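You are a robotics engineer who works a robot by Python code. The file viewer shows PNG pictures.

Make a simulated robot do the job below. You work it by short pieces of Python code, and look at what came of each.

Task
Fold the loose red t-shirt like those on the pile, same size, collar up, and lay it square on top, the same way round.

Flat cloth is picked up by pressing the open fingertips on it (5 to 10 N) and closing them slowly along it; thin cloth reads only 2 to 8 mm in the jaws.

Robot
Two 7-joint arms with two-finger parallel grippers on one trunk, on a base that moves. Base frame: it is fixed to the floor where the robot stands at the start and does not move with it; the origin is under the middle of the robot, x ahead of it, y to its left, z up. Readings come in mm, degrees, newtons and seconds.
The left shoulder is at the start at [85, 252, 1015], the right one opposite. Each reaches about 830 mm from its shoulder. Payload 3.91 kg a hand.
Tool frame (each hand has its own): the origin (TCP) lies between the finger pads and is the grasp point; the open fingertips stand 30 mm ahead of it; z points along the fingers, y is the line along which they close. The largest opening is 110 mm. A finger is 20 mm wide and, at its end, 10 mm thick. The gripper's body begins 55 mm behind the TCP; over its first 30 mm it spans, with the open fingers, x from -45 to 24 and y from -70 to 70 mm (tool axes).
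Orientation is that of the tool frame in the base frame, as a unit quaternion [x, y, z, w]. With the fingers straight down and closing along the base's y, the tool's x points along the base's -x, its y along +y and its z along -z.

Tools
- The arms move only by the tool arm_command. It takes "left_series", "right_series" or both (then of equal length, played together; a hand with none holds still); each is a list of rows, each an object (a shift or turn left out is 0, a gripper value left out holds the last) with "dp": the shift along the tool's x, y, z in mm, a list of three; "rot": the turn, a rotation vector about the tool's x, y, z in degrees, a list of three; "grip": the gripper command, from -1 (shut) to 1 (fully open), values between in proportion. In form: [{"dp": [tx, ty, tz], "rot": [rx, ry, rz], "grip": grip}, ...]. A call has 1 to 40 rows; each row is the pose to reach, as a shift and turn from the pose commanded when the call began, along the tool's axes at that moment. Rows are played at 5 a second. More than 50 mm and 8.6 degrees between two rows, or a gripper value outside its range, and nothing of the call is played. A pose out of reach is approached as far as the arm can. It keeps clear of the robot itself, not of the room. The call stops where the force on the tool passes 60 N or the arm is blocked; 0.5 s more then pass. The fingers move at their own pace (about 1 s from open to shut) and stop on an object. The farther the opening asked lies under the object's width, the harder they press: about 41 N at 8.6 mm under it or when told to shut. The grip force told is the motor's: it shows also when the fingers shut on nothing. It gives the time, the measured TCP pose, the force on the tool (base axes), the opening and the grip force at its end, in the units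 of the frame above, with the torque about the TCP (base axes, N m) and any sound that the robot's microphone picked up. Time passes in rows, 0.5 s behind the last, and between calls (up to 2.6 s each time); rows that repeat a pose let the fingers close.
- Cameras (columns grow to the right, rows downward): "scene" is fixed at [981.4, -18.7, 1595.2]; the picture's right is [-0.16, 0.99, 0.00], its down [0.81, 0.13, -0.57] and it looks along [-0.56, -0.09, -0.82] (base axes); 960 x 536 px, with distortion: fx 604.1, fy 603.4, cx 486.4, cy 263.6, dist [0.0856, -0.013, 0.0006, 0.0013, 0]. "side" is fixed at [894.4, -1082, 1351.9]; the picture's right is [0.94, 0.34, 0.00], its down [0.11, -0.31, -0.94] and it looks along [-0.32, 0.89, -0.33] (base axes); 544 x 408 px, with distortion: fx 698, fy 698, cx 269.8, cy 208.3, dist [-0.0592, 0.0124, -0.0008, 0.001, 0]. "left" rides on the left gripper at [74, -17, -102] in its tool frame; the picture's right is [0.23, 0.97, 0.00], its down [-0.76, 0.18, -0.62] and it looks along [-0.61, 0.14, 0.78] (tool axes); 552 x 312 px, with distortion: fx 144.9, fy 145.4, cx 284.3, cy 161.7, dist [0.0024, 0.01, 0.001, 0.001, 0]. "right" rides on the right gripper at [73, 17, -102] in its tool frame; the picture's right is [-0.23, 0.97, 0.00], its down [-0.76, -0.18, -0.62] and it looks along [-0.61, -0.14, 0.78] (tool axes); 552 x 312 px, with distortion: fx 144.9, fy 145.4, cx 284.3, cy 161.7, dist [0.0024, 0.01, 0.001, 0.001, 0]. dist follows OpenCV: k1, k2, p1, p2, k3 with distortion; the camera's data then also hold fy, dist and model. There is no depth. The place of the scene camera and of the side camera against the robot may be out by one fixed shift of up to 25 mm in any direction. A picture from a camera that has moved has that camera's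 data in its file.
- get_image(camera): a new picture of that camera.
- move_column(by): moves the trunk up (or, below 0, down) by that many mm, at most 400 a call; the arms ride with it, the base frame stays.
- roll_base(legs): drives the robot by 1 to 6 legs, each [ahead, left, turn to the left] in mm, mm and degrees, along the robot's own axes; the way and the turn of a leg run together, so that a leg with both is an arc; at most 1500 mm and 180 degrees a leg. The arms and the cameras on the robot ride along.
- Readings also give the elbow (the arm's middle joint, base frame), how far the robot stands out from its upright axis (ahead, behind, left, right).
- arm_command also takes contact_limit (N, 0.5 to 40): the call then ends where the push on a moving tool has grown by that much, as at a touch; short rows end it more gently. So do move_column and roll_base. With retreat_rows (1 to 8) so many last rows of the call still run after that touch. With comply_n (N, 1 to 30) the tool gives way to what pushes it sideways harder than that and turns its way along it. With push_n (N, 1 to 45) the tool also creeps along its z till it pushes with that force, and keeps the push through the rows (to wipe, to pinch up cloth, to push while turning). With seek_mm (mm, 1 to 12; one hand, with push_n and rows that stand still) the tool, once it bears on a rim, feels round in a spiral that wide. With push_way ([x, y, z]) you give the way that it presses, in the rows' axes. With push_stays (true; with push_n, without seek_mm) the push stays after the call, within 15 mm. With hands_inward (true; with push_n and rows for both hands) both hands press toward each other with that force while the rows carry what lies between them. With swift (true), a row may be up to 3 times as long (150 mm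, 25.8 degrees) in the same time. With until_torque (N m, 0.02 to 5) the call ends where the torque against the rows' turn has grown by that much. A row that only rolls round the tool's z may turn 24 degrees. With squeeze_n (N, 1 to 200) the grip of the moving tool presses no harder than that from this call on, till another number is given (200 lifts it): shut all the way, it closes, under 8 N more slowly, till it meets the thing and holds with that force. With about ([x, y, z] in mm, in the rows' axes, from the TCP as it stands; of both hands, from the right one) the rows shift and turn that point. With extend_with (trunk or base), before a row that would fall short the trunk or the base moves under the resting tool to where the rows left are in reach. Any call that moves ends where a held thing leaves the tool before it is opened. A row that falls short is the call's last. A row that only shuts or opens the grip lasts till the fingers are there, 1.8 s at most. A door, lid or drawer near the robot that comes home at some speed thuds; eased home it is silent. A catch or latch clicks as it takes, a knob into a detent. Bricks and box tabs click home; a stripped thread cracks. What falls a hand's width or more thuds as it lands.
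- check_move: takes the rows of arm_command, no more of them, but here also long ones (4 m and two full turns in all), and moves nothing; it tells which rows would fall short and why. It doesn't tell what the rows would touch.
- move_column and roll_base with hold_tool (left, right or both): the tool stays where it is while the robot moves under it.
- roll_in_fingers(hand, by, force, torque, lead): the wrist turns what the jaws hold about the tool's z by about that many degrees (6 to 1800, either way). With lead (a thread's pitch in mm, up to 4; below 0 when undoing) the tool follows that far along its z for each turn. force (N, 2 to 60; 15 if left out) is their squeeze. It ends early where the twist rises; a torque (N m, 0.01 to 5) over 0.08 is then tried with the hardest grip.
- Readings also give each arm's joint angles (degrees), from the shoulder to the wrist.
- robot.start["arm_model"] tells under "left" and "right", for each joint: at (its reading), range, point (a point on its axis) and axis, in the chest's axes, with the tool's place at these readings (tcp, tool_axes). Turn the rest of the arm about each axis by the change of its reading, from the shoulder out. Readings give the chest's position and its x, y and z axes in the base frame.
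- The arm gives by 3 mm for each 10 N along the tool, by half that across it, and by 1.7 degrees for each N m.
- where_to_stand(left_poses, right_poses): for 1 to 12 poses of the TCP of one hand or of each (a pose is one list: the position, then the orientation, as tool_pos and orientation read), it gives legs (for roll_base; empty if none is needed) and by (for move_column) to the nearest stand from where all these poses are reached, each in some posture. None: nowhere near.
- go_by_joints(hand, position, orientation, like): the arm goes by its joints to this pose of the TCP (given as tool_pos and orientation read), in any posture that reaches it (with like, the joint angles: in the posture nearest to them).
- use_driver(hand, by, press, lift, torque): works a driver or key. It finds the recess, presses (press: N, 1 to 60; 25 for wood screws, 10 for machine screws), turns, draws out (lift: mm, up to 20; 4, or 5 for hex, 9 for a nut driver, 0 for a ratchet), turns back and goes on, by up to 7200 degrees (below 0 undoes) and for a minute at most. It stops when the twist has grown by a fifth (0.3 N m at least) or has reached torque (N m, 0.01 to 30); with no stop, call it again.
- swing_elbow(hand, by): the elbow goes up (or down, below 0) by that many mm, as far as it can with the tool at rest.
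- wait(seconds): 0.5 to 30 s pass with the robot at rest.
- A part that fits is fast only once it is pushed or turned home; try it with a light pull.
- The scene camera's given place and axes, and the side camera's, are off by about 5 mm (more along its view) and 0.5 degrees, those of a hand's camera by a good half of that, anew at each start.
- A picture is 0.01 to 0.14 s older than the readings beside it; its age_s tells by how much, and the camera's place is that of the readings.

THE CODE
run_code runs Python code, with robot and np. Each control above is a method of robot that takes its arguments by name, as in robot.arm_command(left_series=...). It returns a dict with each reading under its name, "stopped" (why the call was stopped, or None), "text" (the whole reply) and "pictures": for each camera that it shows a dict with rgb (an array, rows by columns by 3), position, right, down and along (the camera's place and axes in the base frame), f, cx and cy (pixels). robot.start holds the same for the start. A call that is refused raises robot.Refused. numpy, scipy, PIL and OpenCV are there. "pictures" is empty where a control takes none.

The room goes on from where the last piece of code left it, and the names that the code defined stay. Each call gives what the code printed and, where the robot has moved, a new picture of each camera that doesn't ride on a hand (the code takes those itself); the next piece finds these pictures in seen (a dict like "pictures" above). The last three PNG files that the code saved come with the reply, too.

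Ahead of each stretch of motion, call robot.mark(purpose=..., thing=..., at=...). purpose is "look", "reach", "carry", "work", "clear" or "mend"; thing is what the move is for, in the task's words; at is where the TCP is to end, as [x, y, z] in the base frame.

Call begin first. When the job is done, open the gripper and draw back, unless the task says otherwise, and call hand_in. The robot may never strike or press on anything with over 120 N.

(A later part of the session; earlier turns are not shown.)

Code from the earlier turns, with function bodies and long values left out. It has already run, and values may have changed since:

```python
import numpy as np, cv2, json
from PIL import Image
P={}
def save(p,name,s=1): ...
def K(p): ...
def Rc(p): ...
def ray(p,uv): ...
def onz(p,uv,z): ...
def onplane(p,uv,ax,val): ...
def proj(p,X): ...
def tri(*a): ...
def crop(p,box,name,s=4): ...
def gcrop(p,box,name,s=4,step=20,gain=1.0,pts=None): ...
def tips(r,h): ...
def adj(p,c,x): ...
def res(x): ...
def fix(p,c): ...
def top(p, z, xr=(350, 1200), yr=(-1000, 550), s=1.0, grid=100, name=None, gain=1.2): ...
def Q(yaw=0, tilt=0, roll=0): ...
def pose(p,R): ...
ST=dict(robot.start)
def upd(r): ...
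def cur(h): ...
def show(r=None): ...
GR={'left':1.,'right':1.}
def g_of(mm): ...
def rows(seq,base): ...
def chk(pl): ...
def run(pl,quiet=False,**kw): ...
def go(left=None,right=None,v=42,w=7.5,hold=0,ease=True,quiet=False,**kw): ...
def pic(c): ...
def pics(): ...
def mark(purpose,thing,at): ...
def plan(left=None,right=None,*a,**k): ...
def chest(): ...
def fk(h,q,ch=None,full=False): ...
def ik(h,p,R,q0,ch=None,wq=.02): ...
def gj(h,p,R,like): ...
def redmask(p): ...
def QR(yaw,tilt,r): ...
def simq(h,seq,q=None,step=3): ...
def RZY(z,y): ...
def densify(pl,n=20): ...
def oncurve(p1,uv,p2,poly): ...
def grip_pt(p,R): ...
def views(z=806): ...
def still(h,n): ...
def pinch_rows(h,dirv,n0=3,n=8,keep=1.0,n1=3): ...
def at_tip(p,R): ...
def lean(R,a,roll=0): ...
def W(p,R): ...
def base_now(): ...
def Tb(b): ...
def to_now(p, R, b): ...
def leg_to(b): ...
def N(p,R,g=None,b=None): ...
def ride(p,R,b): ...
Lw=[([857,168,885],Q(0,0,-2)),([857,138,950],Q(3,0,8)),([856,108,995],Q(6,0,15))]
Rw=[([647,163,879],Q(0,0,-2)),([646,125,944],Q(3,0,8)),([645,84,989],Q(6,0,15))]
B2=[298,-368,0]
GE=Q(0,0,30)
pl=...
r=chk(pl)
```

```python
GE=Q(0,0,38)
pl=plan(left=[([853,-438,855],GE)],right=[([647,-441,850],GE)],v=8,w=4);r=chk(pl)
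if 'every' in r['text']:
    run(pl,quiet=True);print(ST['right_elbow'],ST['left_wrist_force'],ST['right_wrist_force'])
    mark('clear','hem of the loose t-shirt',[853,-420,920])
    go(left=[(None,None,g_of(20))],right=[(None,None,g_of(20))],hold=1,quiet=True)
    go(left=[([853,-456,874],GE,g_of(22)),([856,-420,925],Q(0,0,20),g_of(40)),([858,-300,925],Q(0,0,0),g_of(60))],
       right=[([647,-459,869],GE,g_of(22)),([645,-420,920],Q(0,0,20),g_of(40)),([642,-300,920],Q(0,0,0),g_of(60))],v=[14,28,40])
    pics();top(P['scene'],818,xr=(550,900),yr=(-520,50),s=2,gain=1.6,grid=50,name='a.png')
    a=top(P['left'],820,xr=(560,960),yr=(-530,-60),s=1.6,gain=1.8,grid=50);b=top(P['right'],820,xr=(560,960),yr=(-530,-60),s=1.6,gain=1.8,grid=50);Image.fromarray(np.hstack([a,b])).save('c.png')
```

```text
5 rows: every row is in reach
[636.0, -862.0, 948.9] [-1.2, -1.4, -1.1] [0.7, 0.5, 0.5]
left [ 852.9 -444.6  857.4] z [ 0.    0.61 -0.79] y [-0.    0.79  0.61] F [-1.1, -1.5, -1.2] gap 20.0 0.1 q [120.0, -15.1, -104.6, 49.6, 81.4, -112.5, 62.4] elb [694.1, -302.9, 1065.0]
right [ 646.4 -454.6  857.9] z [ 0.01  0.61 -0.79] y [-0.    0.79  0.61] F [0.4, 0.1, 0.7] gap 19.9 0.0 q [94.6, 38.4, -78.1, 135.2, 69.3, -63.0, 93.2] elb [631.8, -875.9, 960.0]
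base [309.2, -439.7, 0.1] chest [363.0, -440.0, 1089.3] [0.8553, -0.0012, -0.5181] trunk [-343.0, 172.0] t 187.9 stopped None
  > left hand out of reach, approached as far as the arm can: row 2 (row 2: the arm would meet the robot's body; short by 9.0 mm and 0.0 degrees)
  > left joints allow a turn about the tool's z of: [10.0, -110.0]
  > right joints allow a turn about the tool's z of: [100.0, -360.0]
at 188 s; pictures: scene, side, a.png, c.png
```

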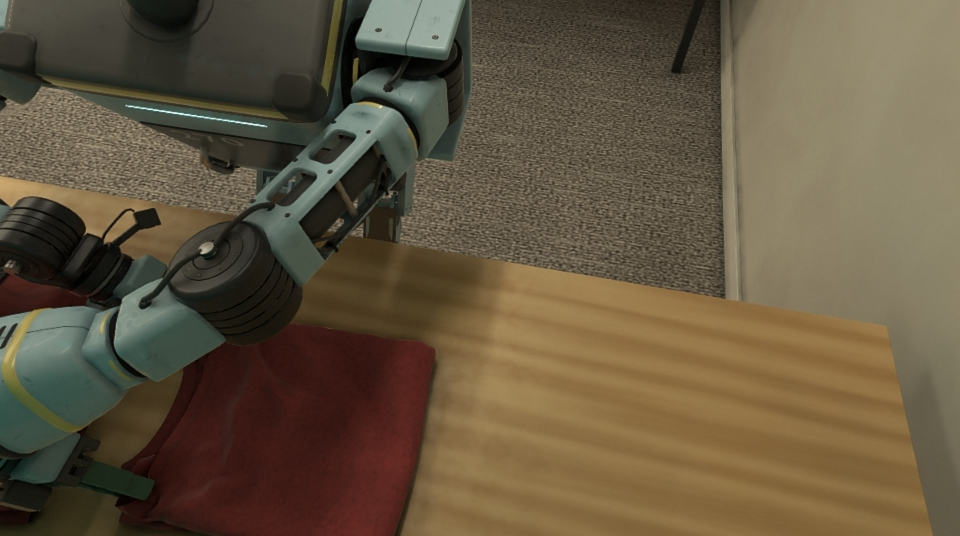

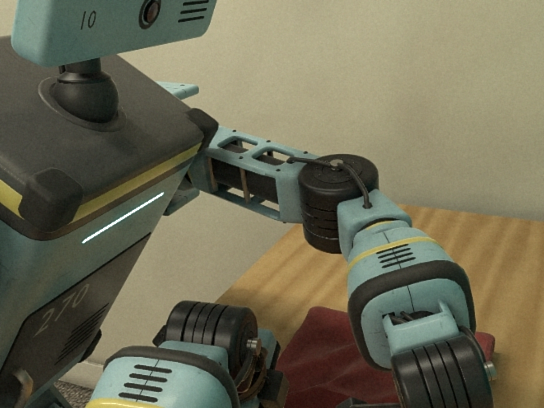

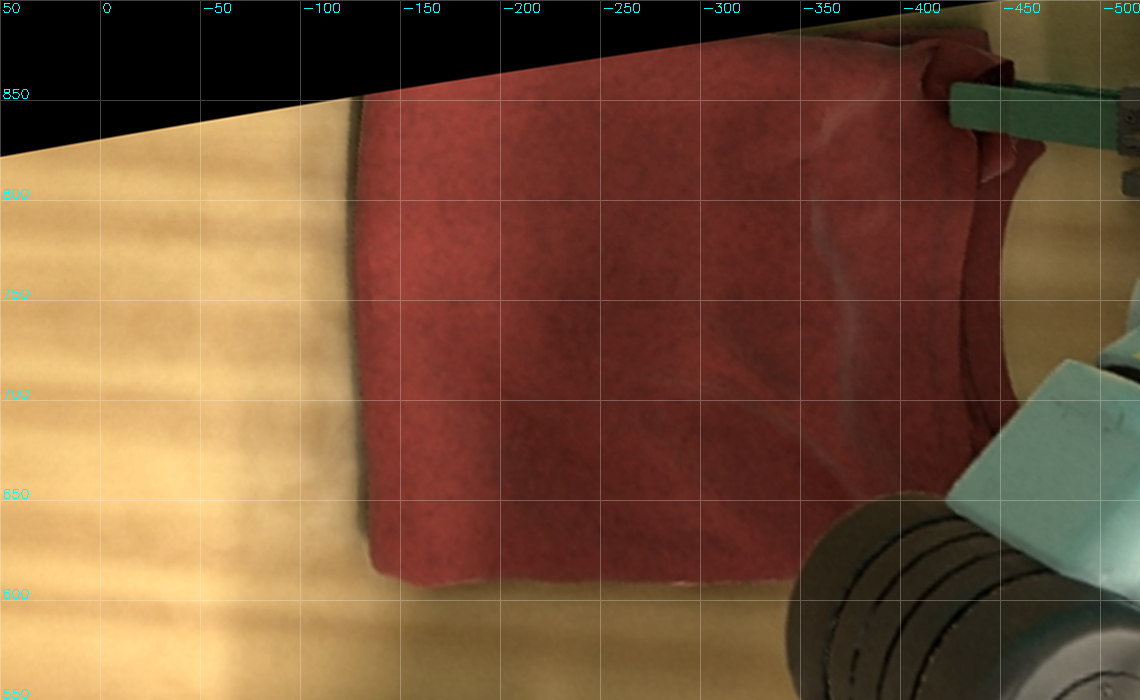

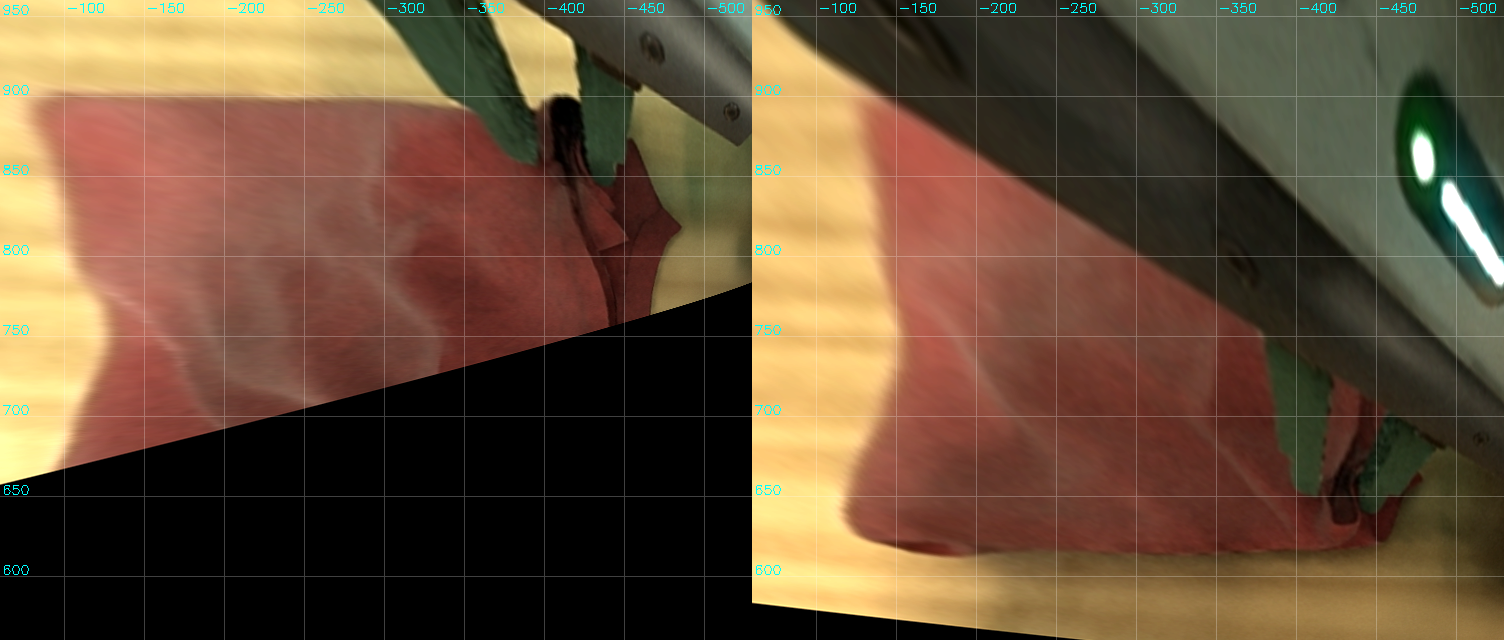

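```python
GR['left']=GR['right']=g_of(20)
pl=plan(left=[([853,-464,878],Q(0,0,27),g_of(24)),([856,-455,925],Q(0,0,15),g_of(40)),([858,-330,925],Q(0,0,0),g_of(60))],
       right=[([647,-470,874],Q(0,0,27),g_of(24)),([645,-455,920],Q(0,0,15),g_of(40)),([642,-330,920],Q(0,0,0),g_of(60))],v=[14,28,40]);r=chk(pl)
if 'every' in r['text']:
    run(pl,quiet=True)
    mark('reach','fold edge of the folded t-shirt',[642,-140,850])
    r=upd(robot.roll_base(legs=[[0,170,0]]));show(r);print(base_now())
    pics();top(P['scene'],818,xr=(550,900),yr=(-520,50),s=2,gain=1.6,grid=50,name='a.png')
    a=top(P['left'],820,xr=(560,960),yr=(-530,-60),s=1.6,gain=1.8,grid=50);b=top(P['right'],820,xr=(560,960),yr=(-530,-60),s=1.6,gain=1.8,grid=50);Image.fromarray(np.hstack([a,b])).save('c.png')
    Image.fromarray(np.vstack([np.array(Image.fromarray(np.clip(P[c]['rgb'][:200,:450]*1.7,0,255).astype(np.uint8)).resize((1350,600),Image.BICUBIC)) for c in('left','right')])).save('b.png')
```

```text
9 rows: every row is in reach
left [ 858.4 -160.8  925.4] z [ 0.    0.01 -1.  ] y [-0.    1.    0.01] F [-0.2, -0.2, 0.2] gap 61.0 0.0 q [124.2, 25.7, -88.3, 88.8, 92.4, -93.4, 63.3] elb [692.9, 97.9, 1096.9]
right [ 642.1 -161.4  920.4] z [-0.01  0.   -1.  ] y [-0.  1.  0.] F [-0.4, 0.1, -0.1] gap 60.9 0.1 q [119.5, -5.5, -83.5, 102.5, 90.2, -96.6, 107.6] elb [708.1, -462.1, 1074.0]
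base [307.7, -269.8, 0.1] chest [363.2, -270.5, 1090.3] [0.8559, -0.0012, -0.5171] trunk [-344.0, 171.0] t 193.0 stopped None
[ 3.04700057e+02 -2.70417981e+02 -8.03305180e-02]
at 193 s; pictures: scene, side, a.png, c.png, b.png
```

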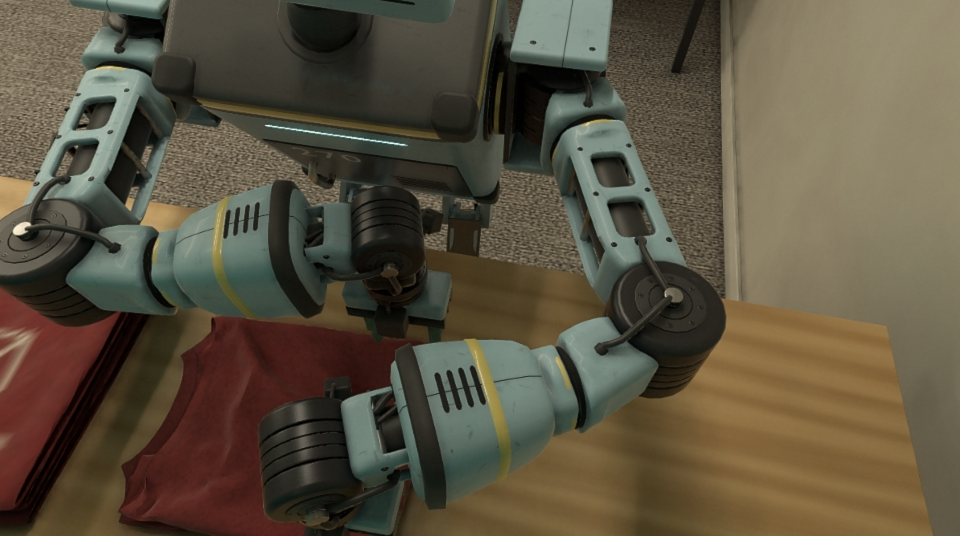

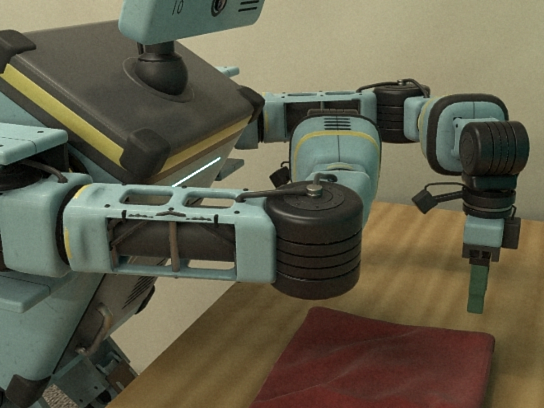

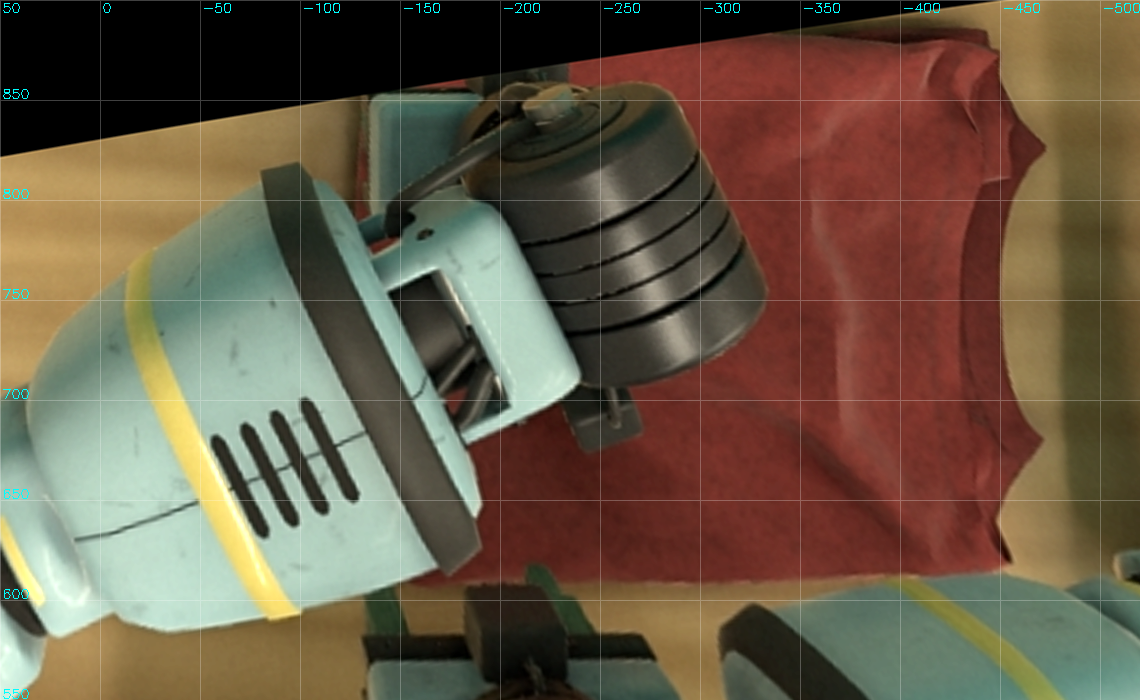

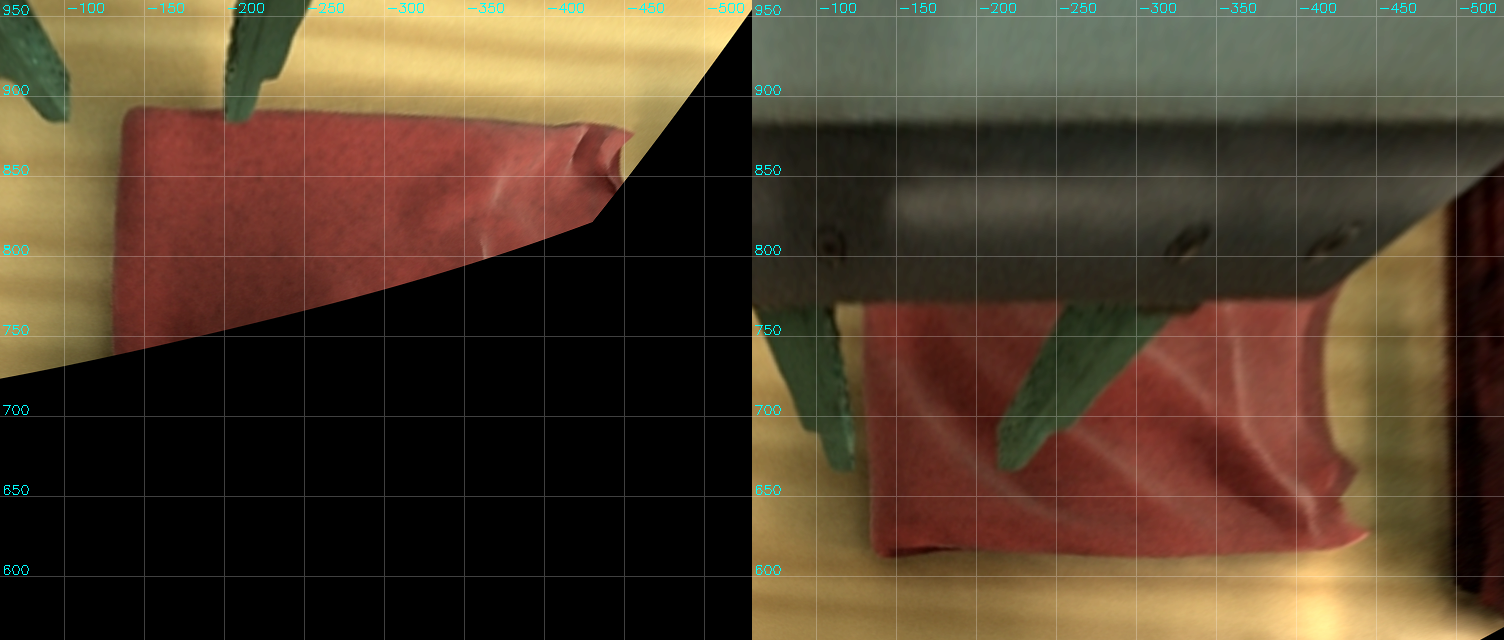

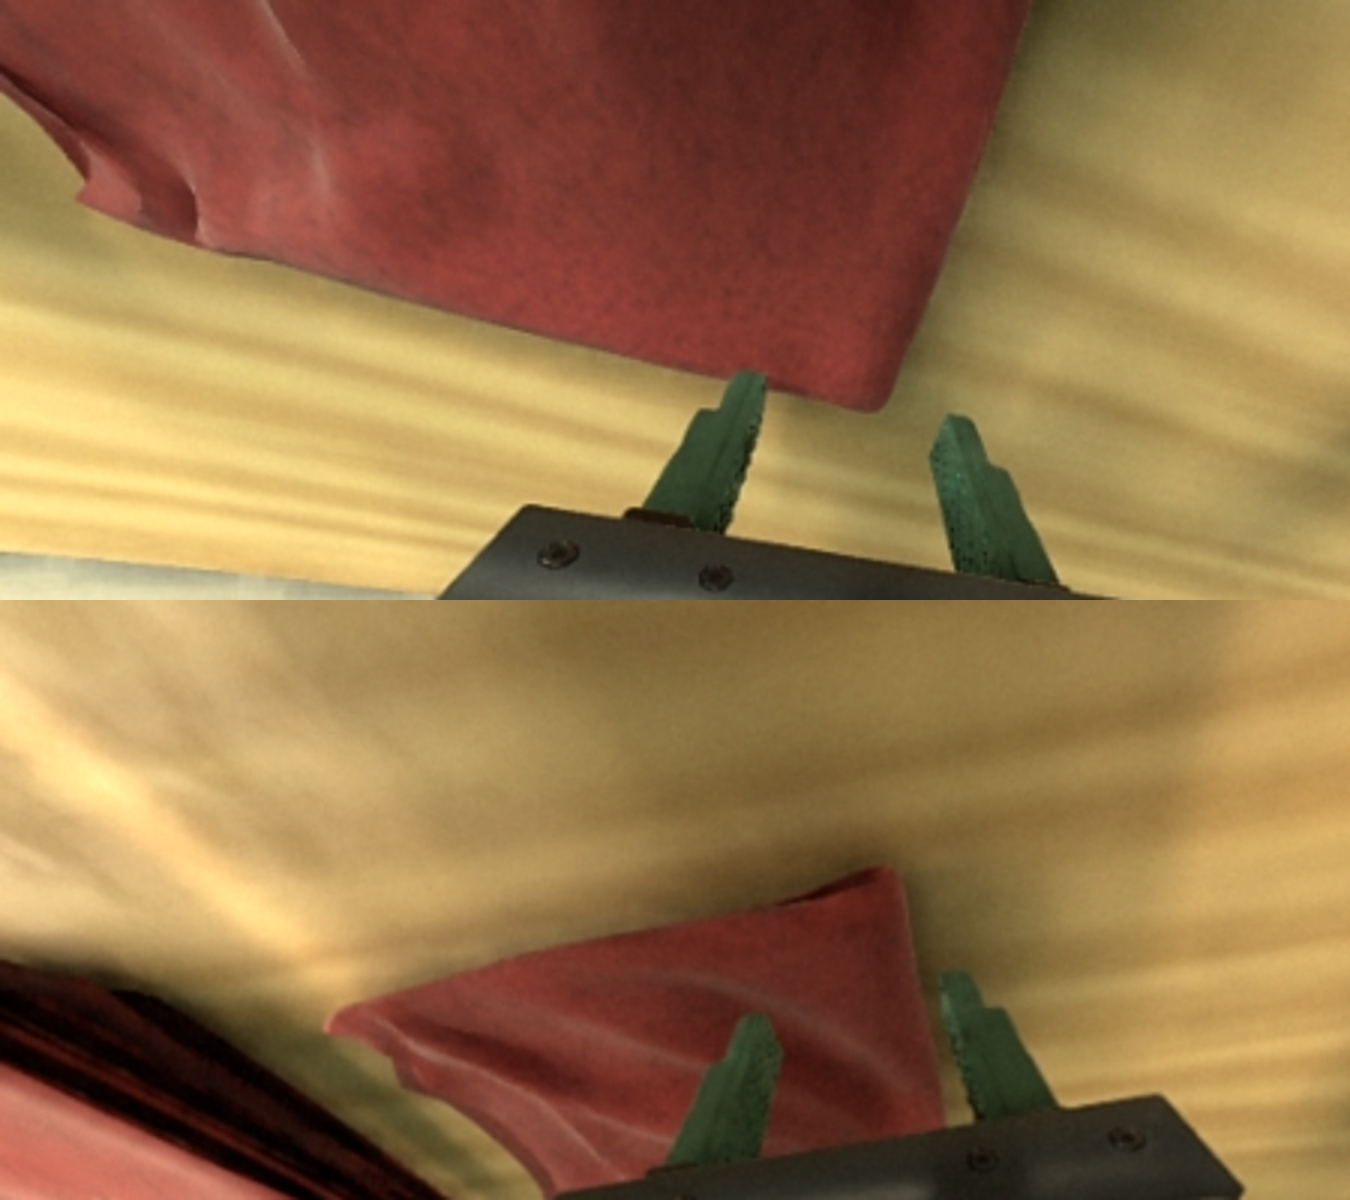

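```python
B3=[305,-225,0]
GF=Q(0,0,-25);op=56
def tcp_for(x,y_low,z_low,R,op):
    # lower finger's inner tip edge at y_low, its outer edge at z_low
    a=R.apply([0,op/2,30]);b=R.apply([0,op/2+10,30]);return np.array([x,y_low-a[1],z_low-b[2]])
tL=tcp_for(856,-124,811,GF,op);tR=tcp_for(644,-123,806,GF,op);print(tL,tR)
n=lambda p,R,g=None:N(p,R,g,B3)
full=plan(left=[n(tL+[0,5,35],GF,g_of(op)),n(tL,GF),n([856,-170,900],Q(0,0,-25)),n([856,-225,1040],Q(0,0,-5))],right=[n(tR+[0,5,35],GF,g_of(op)),n(tR,GF),n([644,-170,900],Q(0,0,-25)),n([644,-225,1040],Q(0,0,-5))],v=30);r=chk(full)
simq('left',full['left'],step=4);simq('right',full['right'],step=4);
```

```text
[ 856.         -136.69807018  854.24872756] [ 644.         -135.69807018  849.24872756]
14 rows: every row is in reach
[ 856. -176.  897.] [114.  34. -81.  93.  96. -76.  58.] 0.0 elb [ 672.  141. 1049.]
[ 856. -218.  904.] [114.  29. -81.  91.  96. -74.  61.] 0.0 elb [ 685.  116. 1048.]
[ 856. -263. 1008.] [130.  14. -82.  79. 100. -93.  67.] 0.0 elb [ 707.   31. 1132.]
[ 856. -271. 1040.] [134.   9. -82.  73. 101. -98.  66.] 0.0 elb [ 705.    5. 1156.]
[ 644. -175.  892.] [ 121.  -15.  -92.   90.   96. -109.  106.] 0.0 elb [ 694. -409. 1077.]
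[ 644. -218.  904.] [ 122.   -9.  -91.   98.   98. -112.  108.] 0.0 elb [ 704. -442. 1085.]
[ 644. -263. 1009.] [ 128.    5.  -75.  112.  105. -111.  109.] 0.0 elb [ 711. -525. 1127.]
[ 644. -271. 1040.] [ 129.    8.  -70.  113.  108. -110.  109.] 0.0 elb [ 709. -542. 1138.]
at 193 s; pictures: scene, side
```

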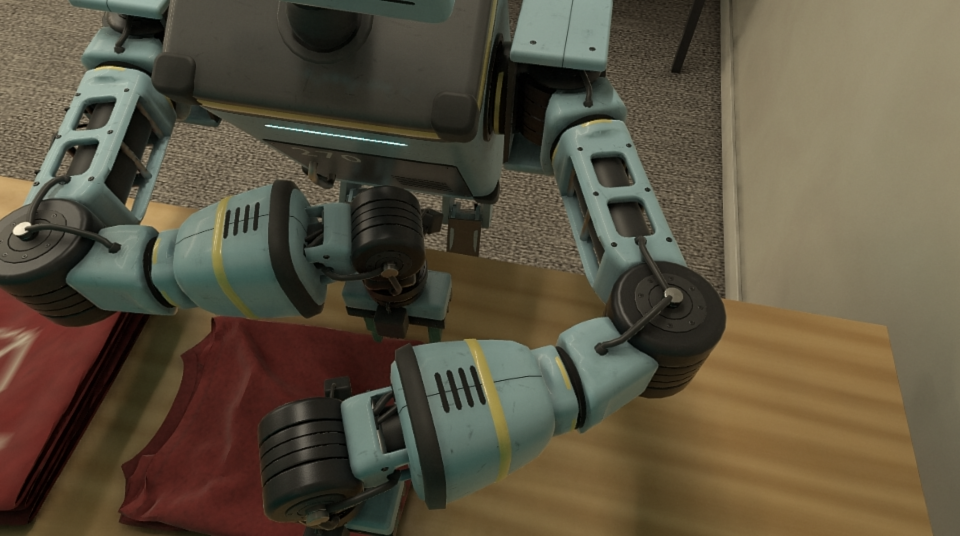

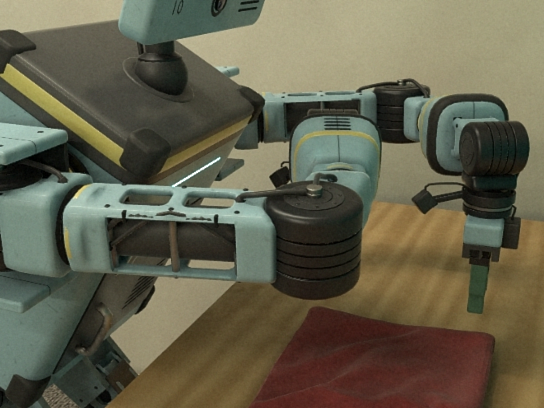

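```python
r=upd(robot.roll_base(legs=[leg_to(B3)]));print(base_now())
go(left=[(tL+[0,6,30],GF,g_of(op)),tL],right=[(tR+[0,6,30],GF,g_of(op)),tR],v=[25,15],quiet=True)
pw=[float(v) for v in GF.inv().apply([0,0,-1])]
r=upd(robot.arm_command(left_series=still('left',5),right_series=still('right',5),push_n=5,push_way=pw));show(r)
pics();gcrop(P['left'],(170,30,400,200),'b.png',4,gain=2.0);gcrop(P['right'],(170,30,400,200),'c.png',4,gain=2.0);gcrop(P['side'],(270,240,544,408),'a.png',5,gain=1.8)
```

```text
[ 3.04800010e+02 -2.25134175e+02  3.34710673e-02]
left [ 856.4 -131.1  877.2] z [-0.   -0.42 -0.91] y [-0.    0.91 -0.42] F [0.5, 0.6, 1.2] gap 55.0 0.2 q [110.8, 34.6, -80.6, 93.1, 95.5, -73.0, 56.0] elb [667.0, 192.0, 1033.0]
right [ 644.  -126.6  880.4] z [ 0.   -0.34 -0.94] y [-0.    0.94 -0.34] F [0.0, -0.3, -0.2] gap 54.9 0.1 q [122.0, -14.5, -94.4, 90.8, 96.1, -104.8, 105.6] elb [694.9, -365.2, 1082.9]
base [307.3, -226.9, -0.0] chest [363.2, -225.2, 1090.8] [0.8562, 0.0006, -0.5167] trunk [-344.0, 171.0] t 197.7 stopped None
  > left joints allow a turn about the tool's z of: [220.0, -120.0]
  > right joints allow a turn about the tool's z of: [0.0, -270.0]
at 198 s; pictures: scene, side, b.png, c.png, a.png
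```

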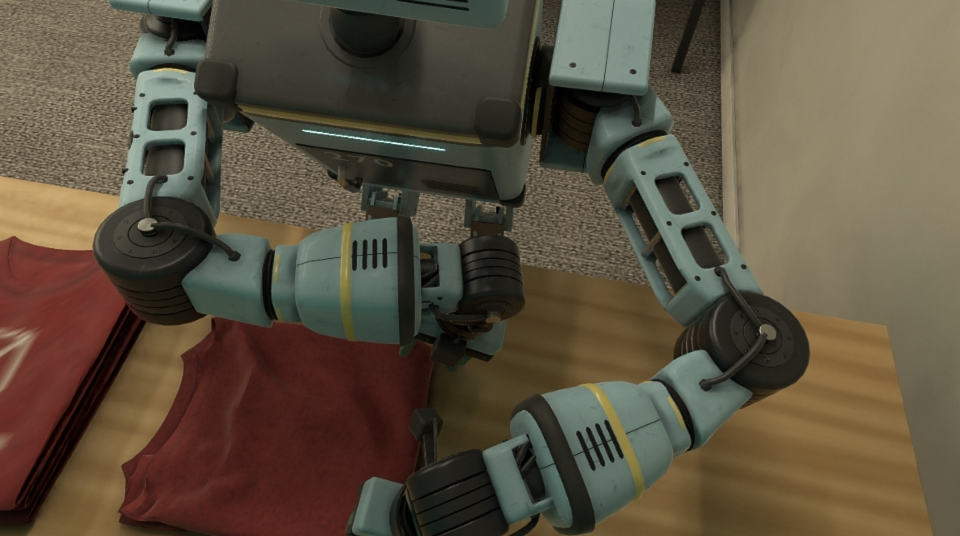

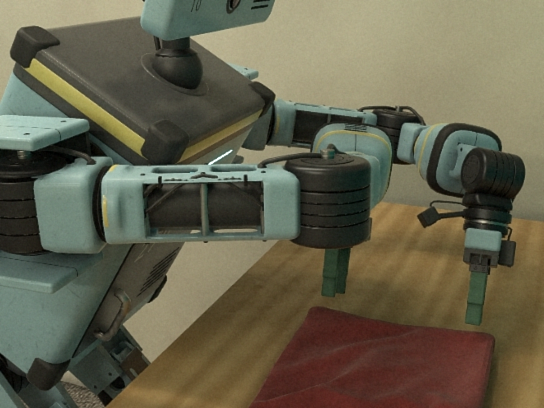

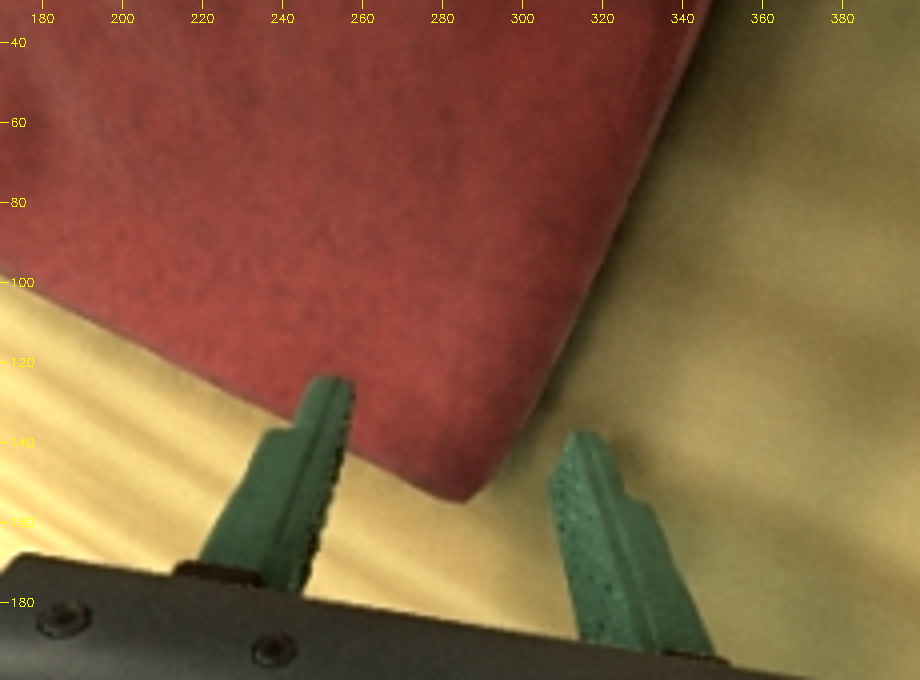

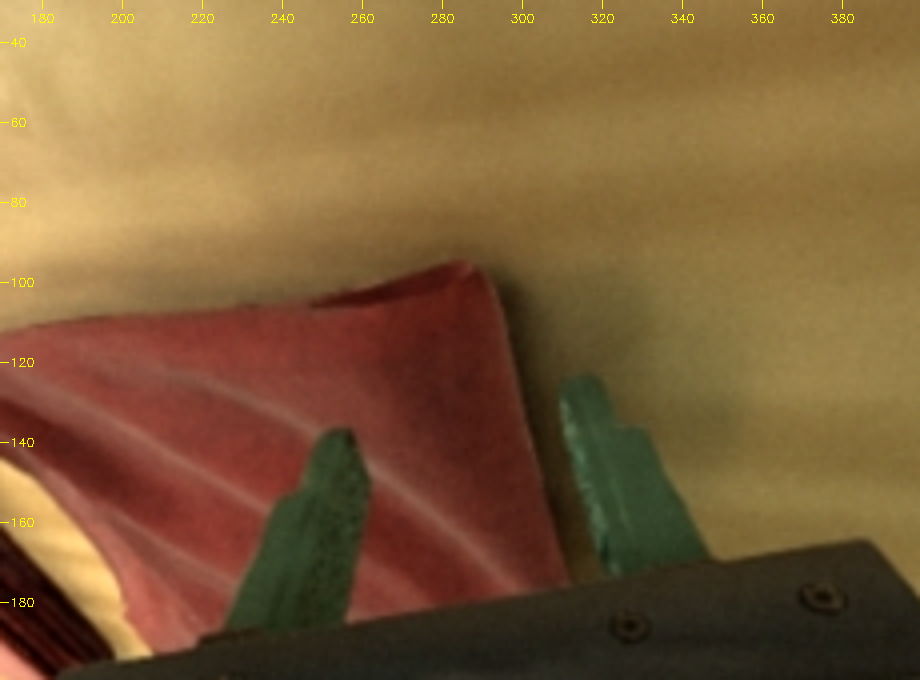

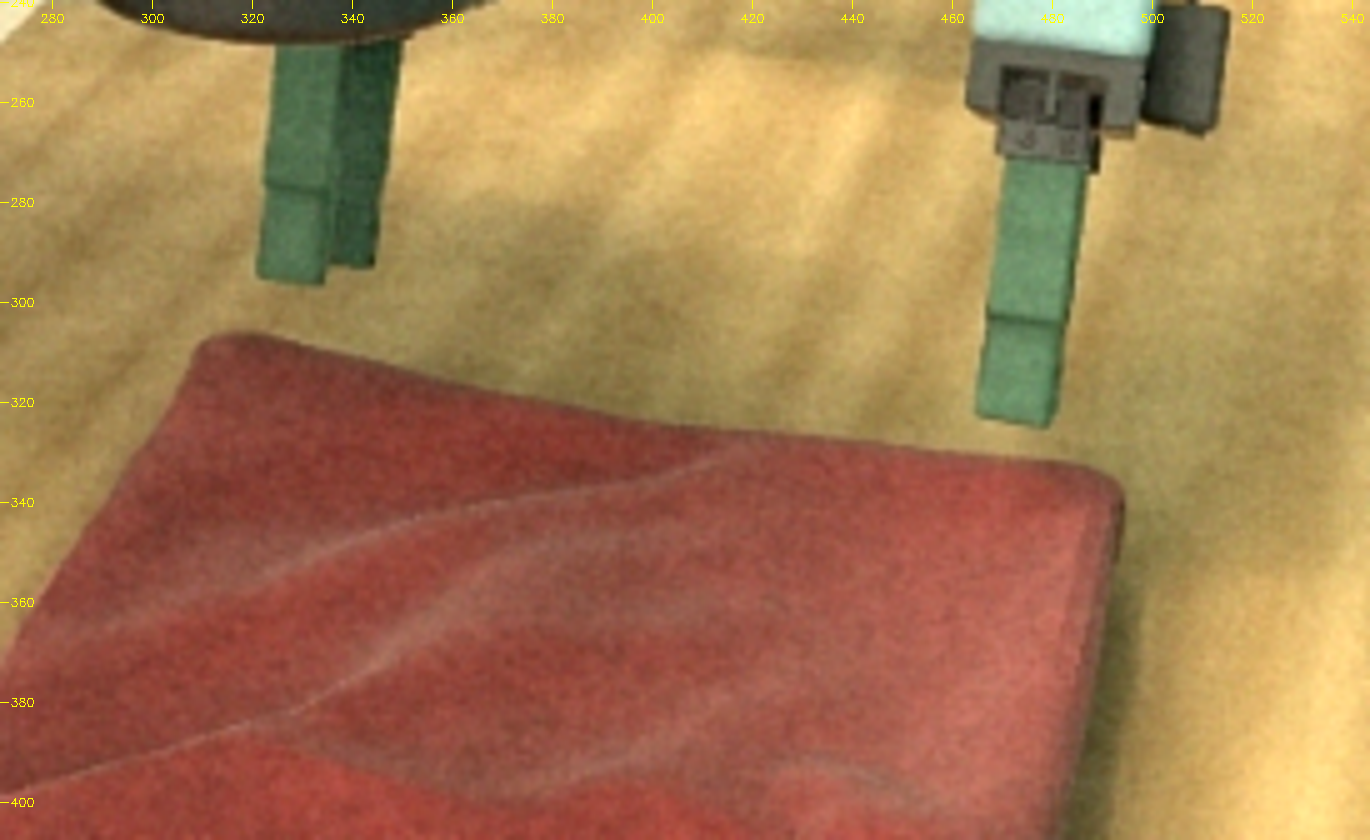

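```python
_run=run
def run(pl,quiet=False,**kw):
    r=_run(pl,quiet,**kw)
    if quiet and 'out of reach' in r['text']: show(r)
    return r
r=upd(robot.roll_base(legs=[[0,50,0]],hold_tool='both'));print(r['stopped'],base_now())
pl=plan(left=[(tL,GF,g_of(op))],right=[(tR,GF,g_of(op))],v=10,w=3);r=chk(pl)
if 'every' in r['text']:
    r=run(pl)
    if 'out of reach' not in r['text']:
        r=upd(robot.arm_command(left_series=still('left',5),right_series=still('right',5),push_n=5,push_way=pw));show(r)
pics();gcrop(P['left'],(170,30,400,200),'b.png',4,gain=2.0);gcrop(P['right'],(170,30,400,200),'c.png',4,gain=2.0);gcrop(P['side'],(270,240,544,408),'a.png',5,gain=1.8)
```

```text
None [ 3.04700020e+02 -1.76647828e+02  4.68430702e-02]
6 rows: every row is in reach
left [ 856.2 -136.1  854.1] z [-0.   -0.42 -0.91] y [-0.    0.91 -0.42] F [0.6, 0.6, 1.1] gap 55.0 0.1 q [109.2, 26.9, -81.8, 89.5, 91.5, -70.8, 59.9] elb [685.0, 199.9, 1018.2]
right [ 644.  -136.1  849.3] z [ 0.   -0.42 -0.91] y [-0.    0.91 -0.42] F [0.0, -0.2, -0.2] gap 54.9 0.1 q [125.9, -8.8, -103.5, 99.5, 99.6, -99.3, 107.0] elb [703.9, -348.1, 1097.9]
base [304.0, -176.9, 0.1] chest [363.4, -175.8, 1089.2] [0.8553, 0.0006, -0.5181] trunk [-344.0, 170.0] t 201.2 stopped None
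  > left joints allow a turn about the tool's z of: [230.0, -110.0]
  > right joints allow a turn about the tool's z of: [60.0, -280.0]
left [ 855.9 -136.   848.8] z [-0.   -0.42 -0.91] y [-0.    0.91 -0.42] F [0.6, 0.6, 1.3] gap 55.0 0.0 q [108.6, 26.8, -82.0, 89.4, 91.1, -70.4, 59.7] elb [684.1, 200.1, 1015.0]
right [ 643.8 -134.8  842.3] z [ 0.   -0.42 -0.91] y [-0.    0.91 -0.42] F [0.1, -1.1, 2.5] gap 54.7 0.0 q [125.1, -9.1, -104.1, 99.1, 98.9, -98.8, 107.0] elb [703.9, -346.2, 1094.0]
base [304.0, -176.9, 0.1] chest [363.4, -175.9, 1089.1] [0.8553, 0.0006, -0.5181] trunk [-344.0, 170.0] t 202.7 stopped None
  > left joints allow a turn about the tool's z of: [230.0, -110.0]
  > right joints allow a turn about the tool's z of: [60.0, -280.0]
at 203 s; pictures: scene, side, b.png, c.png, a.png
```

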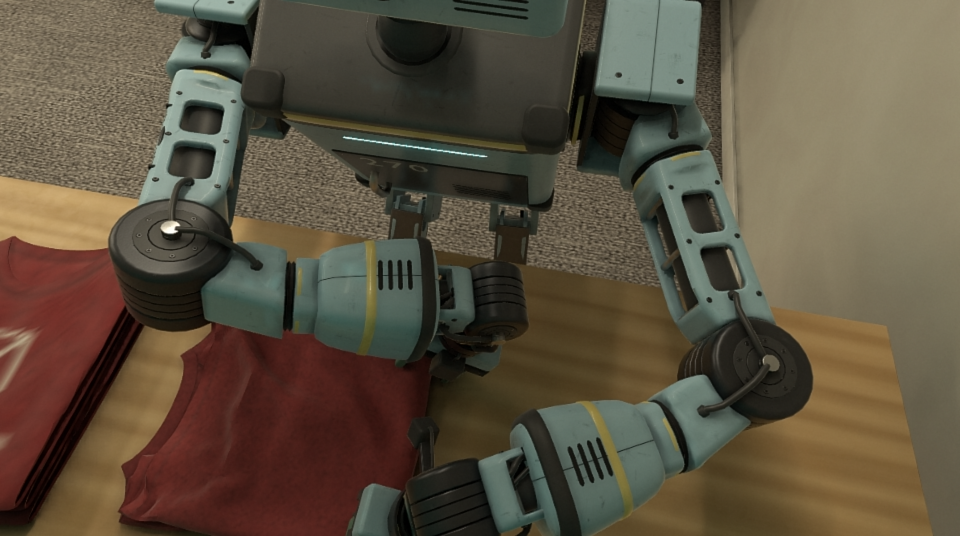

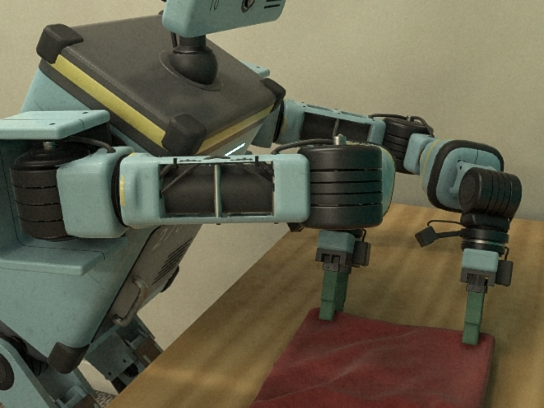

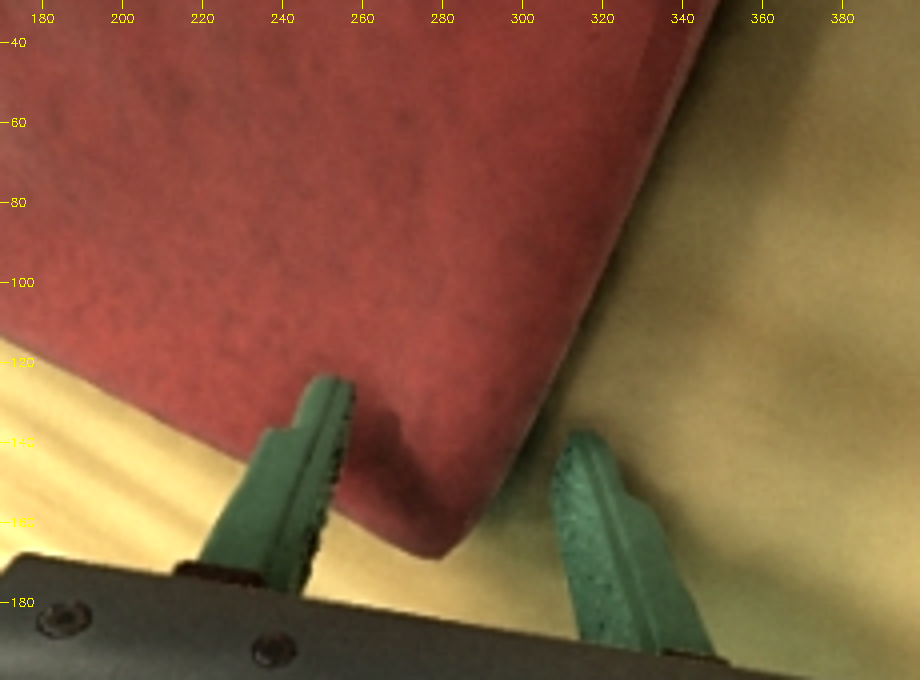

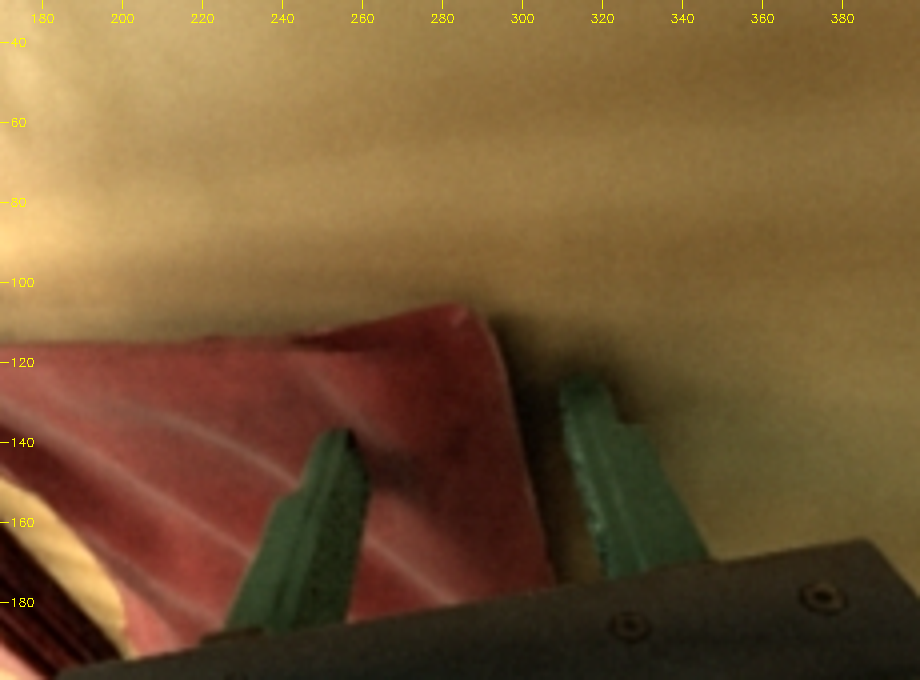

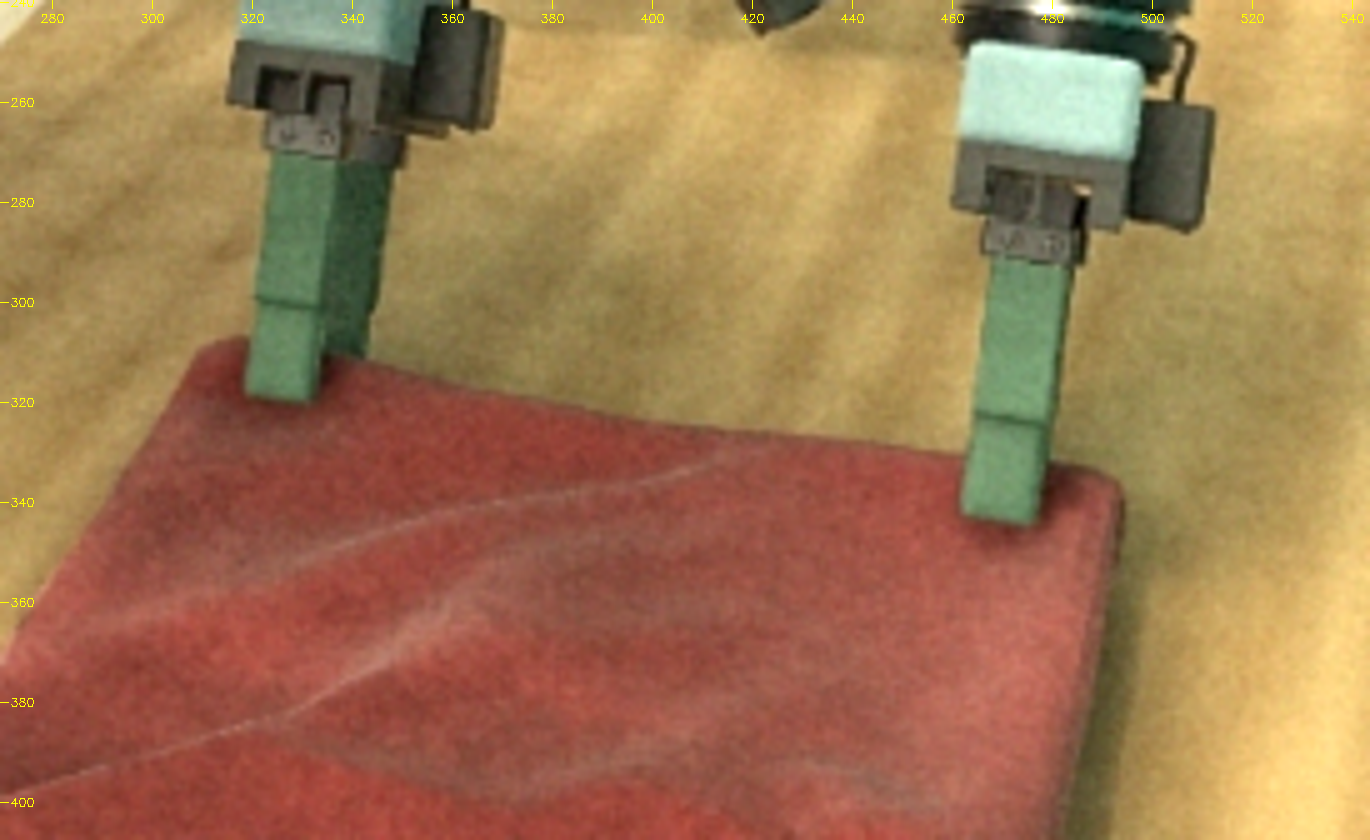

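```python
def scoop_rows(h,n0=4,n=8,n1=3):
    p,R=cur(h);g0=ST[h+'_finger_gap'];out=[];ya=R.apply([0,1,0])
    for i in range(n0+n+n1):
        f=np.clip((i-n0+1)/n,0,1);gap=g0*(1-f);d=min(g0-gap,g0-9)/2
        sh=np.array([0,-ya[1]*d-4*min(1,(i+1)/n0),ya[2]*d])
        out.append(dict(dp=[float(v) for v in R.inv().apply(sh)],rot=[0,0,0],grip=GR[h] if f==0 else g_of(gap)))
    return out
mark('reach','fold edge of the folded t-shirt',[644,-160,833])
r=upd(robot.arm_command(left_series=scoop_rows('left'),right_series=scoop_rows('right'),push_n=5,push_way=pw));GR['left']=GR['right']=-1.;show(r)
pics();gcrop(P['left'],(170,30,400,200),'b.png',4,gain=2.0);gcrop(P['right'],(170,30,400,200),'c.png',4,gain=2.0);gcrop(P['side'],(270,240,544,408),'a.png',5,gain=1.8)
```

```text
left [ 855.2 -161.1  842. ] z [ 0.   -0.42 -0.91] y [ 0.    0.91 -0.42] F [0.0, 1.3, 5.9] gap 9.9 38.7 q [108.0, 23.2, -82.3, 87.4, 89.3, -69.5, 61.4] elb [690.1, 180.0, 1010.2]
right [ 643.9 -159.5  838.6] z [ 0.   -0.42 -0.91] y [-0.    0.91 -0.42] F [0.1, 1.4, 6.4] gap 8.2 33.3 q [125.1, -5.1, -104.8, 103.9, 97.9, -98.2, 107.8] elb [709.1, -369.0, 1094.0]
base [304.0, -176.9, 0.1] chest [362.8, -175.3, 1089.1] [0.8556, 0.0005, -0.5177] trunk [-344.0, 170.0] t 206.3 stopped None
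  > left joints allow a turn about the tool's z of: [230.0, -110.0]
  > right joints allow a turn about the tool's z of: [60.0, -280.0]
at 206 s; pictures: scene, side, b.png, c.png, a.png
```

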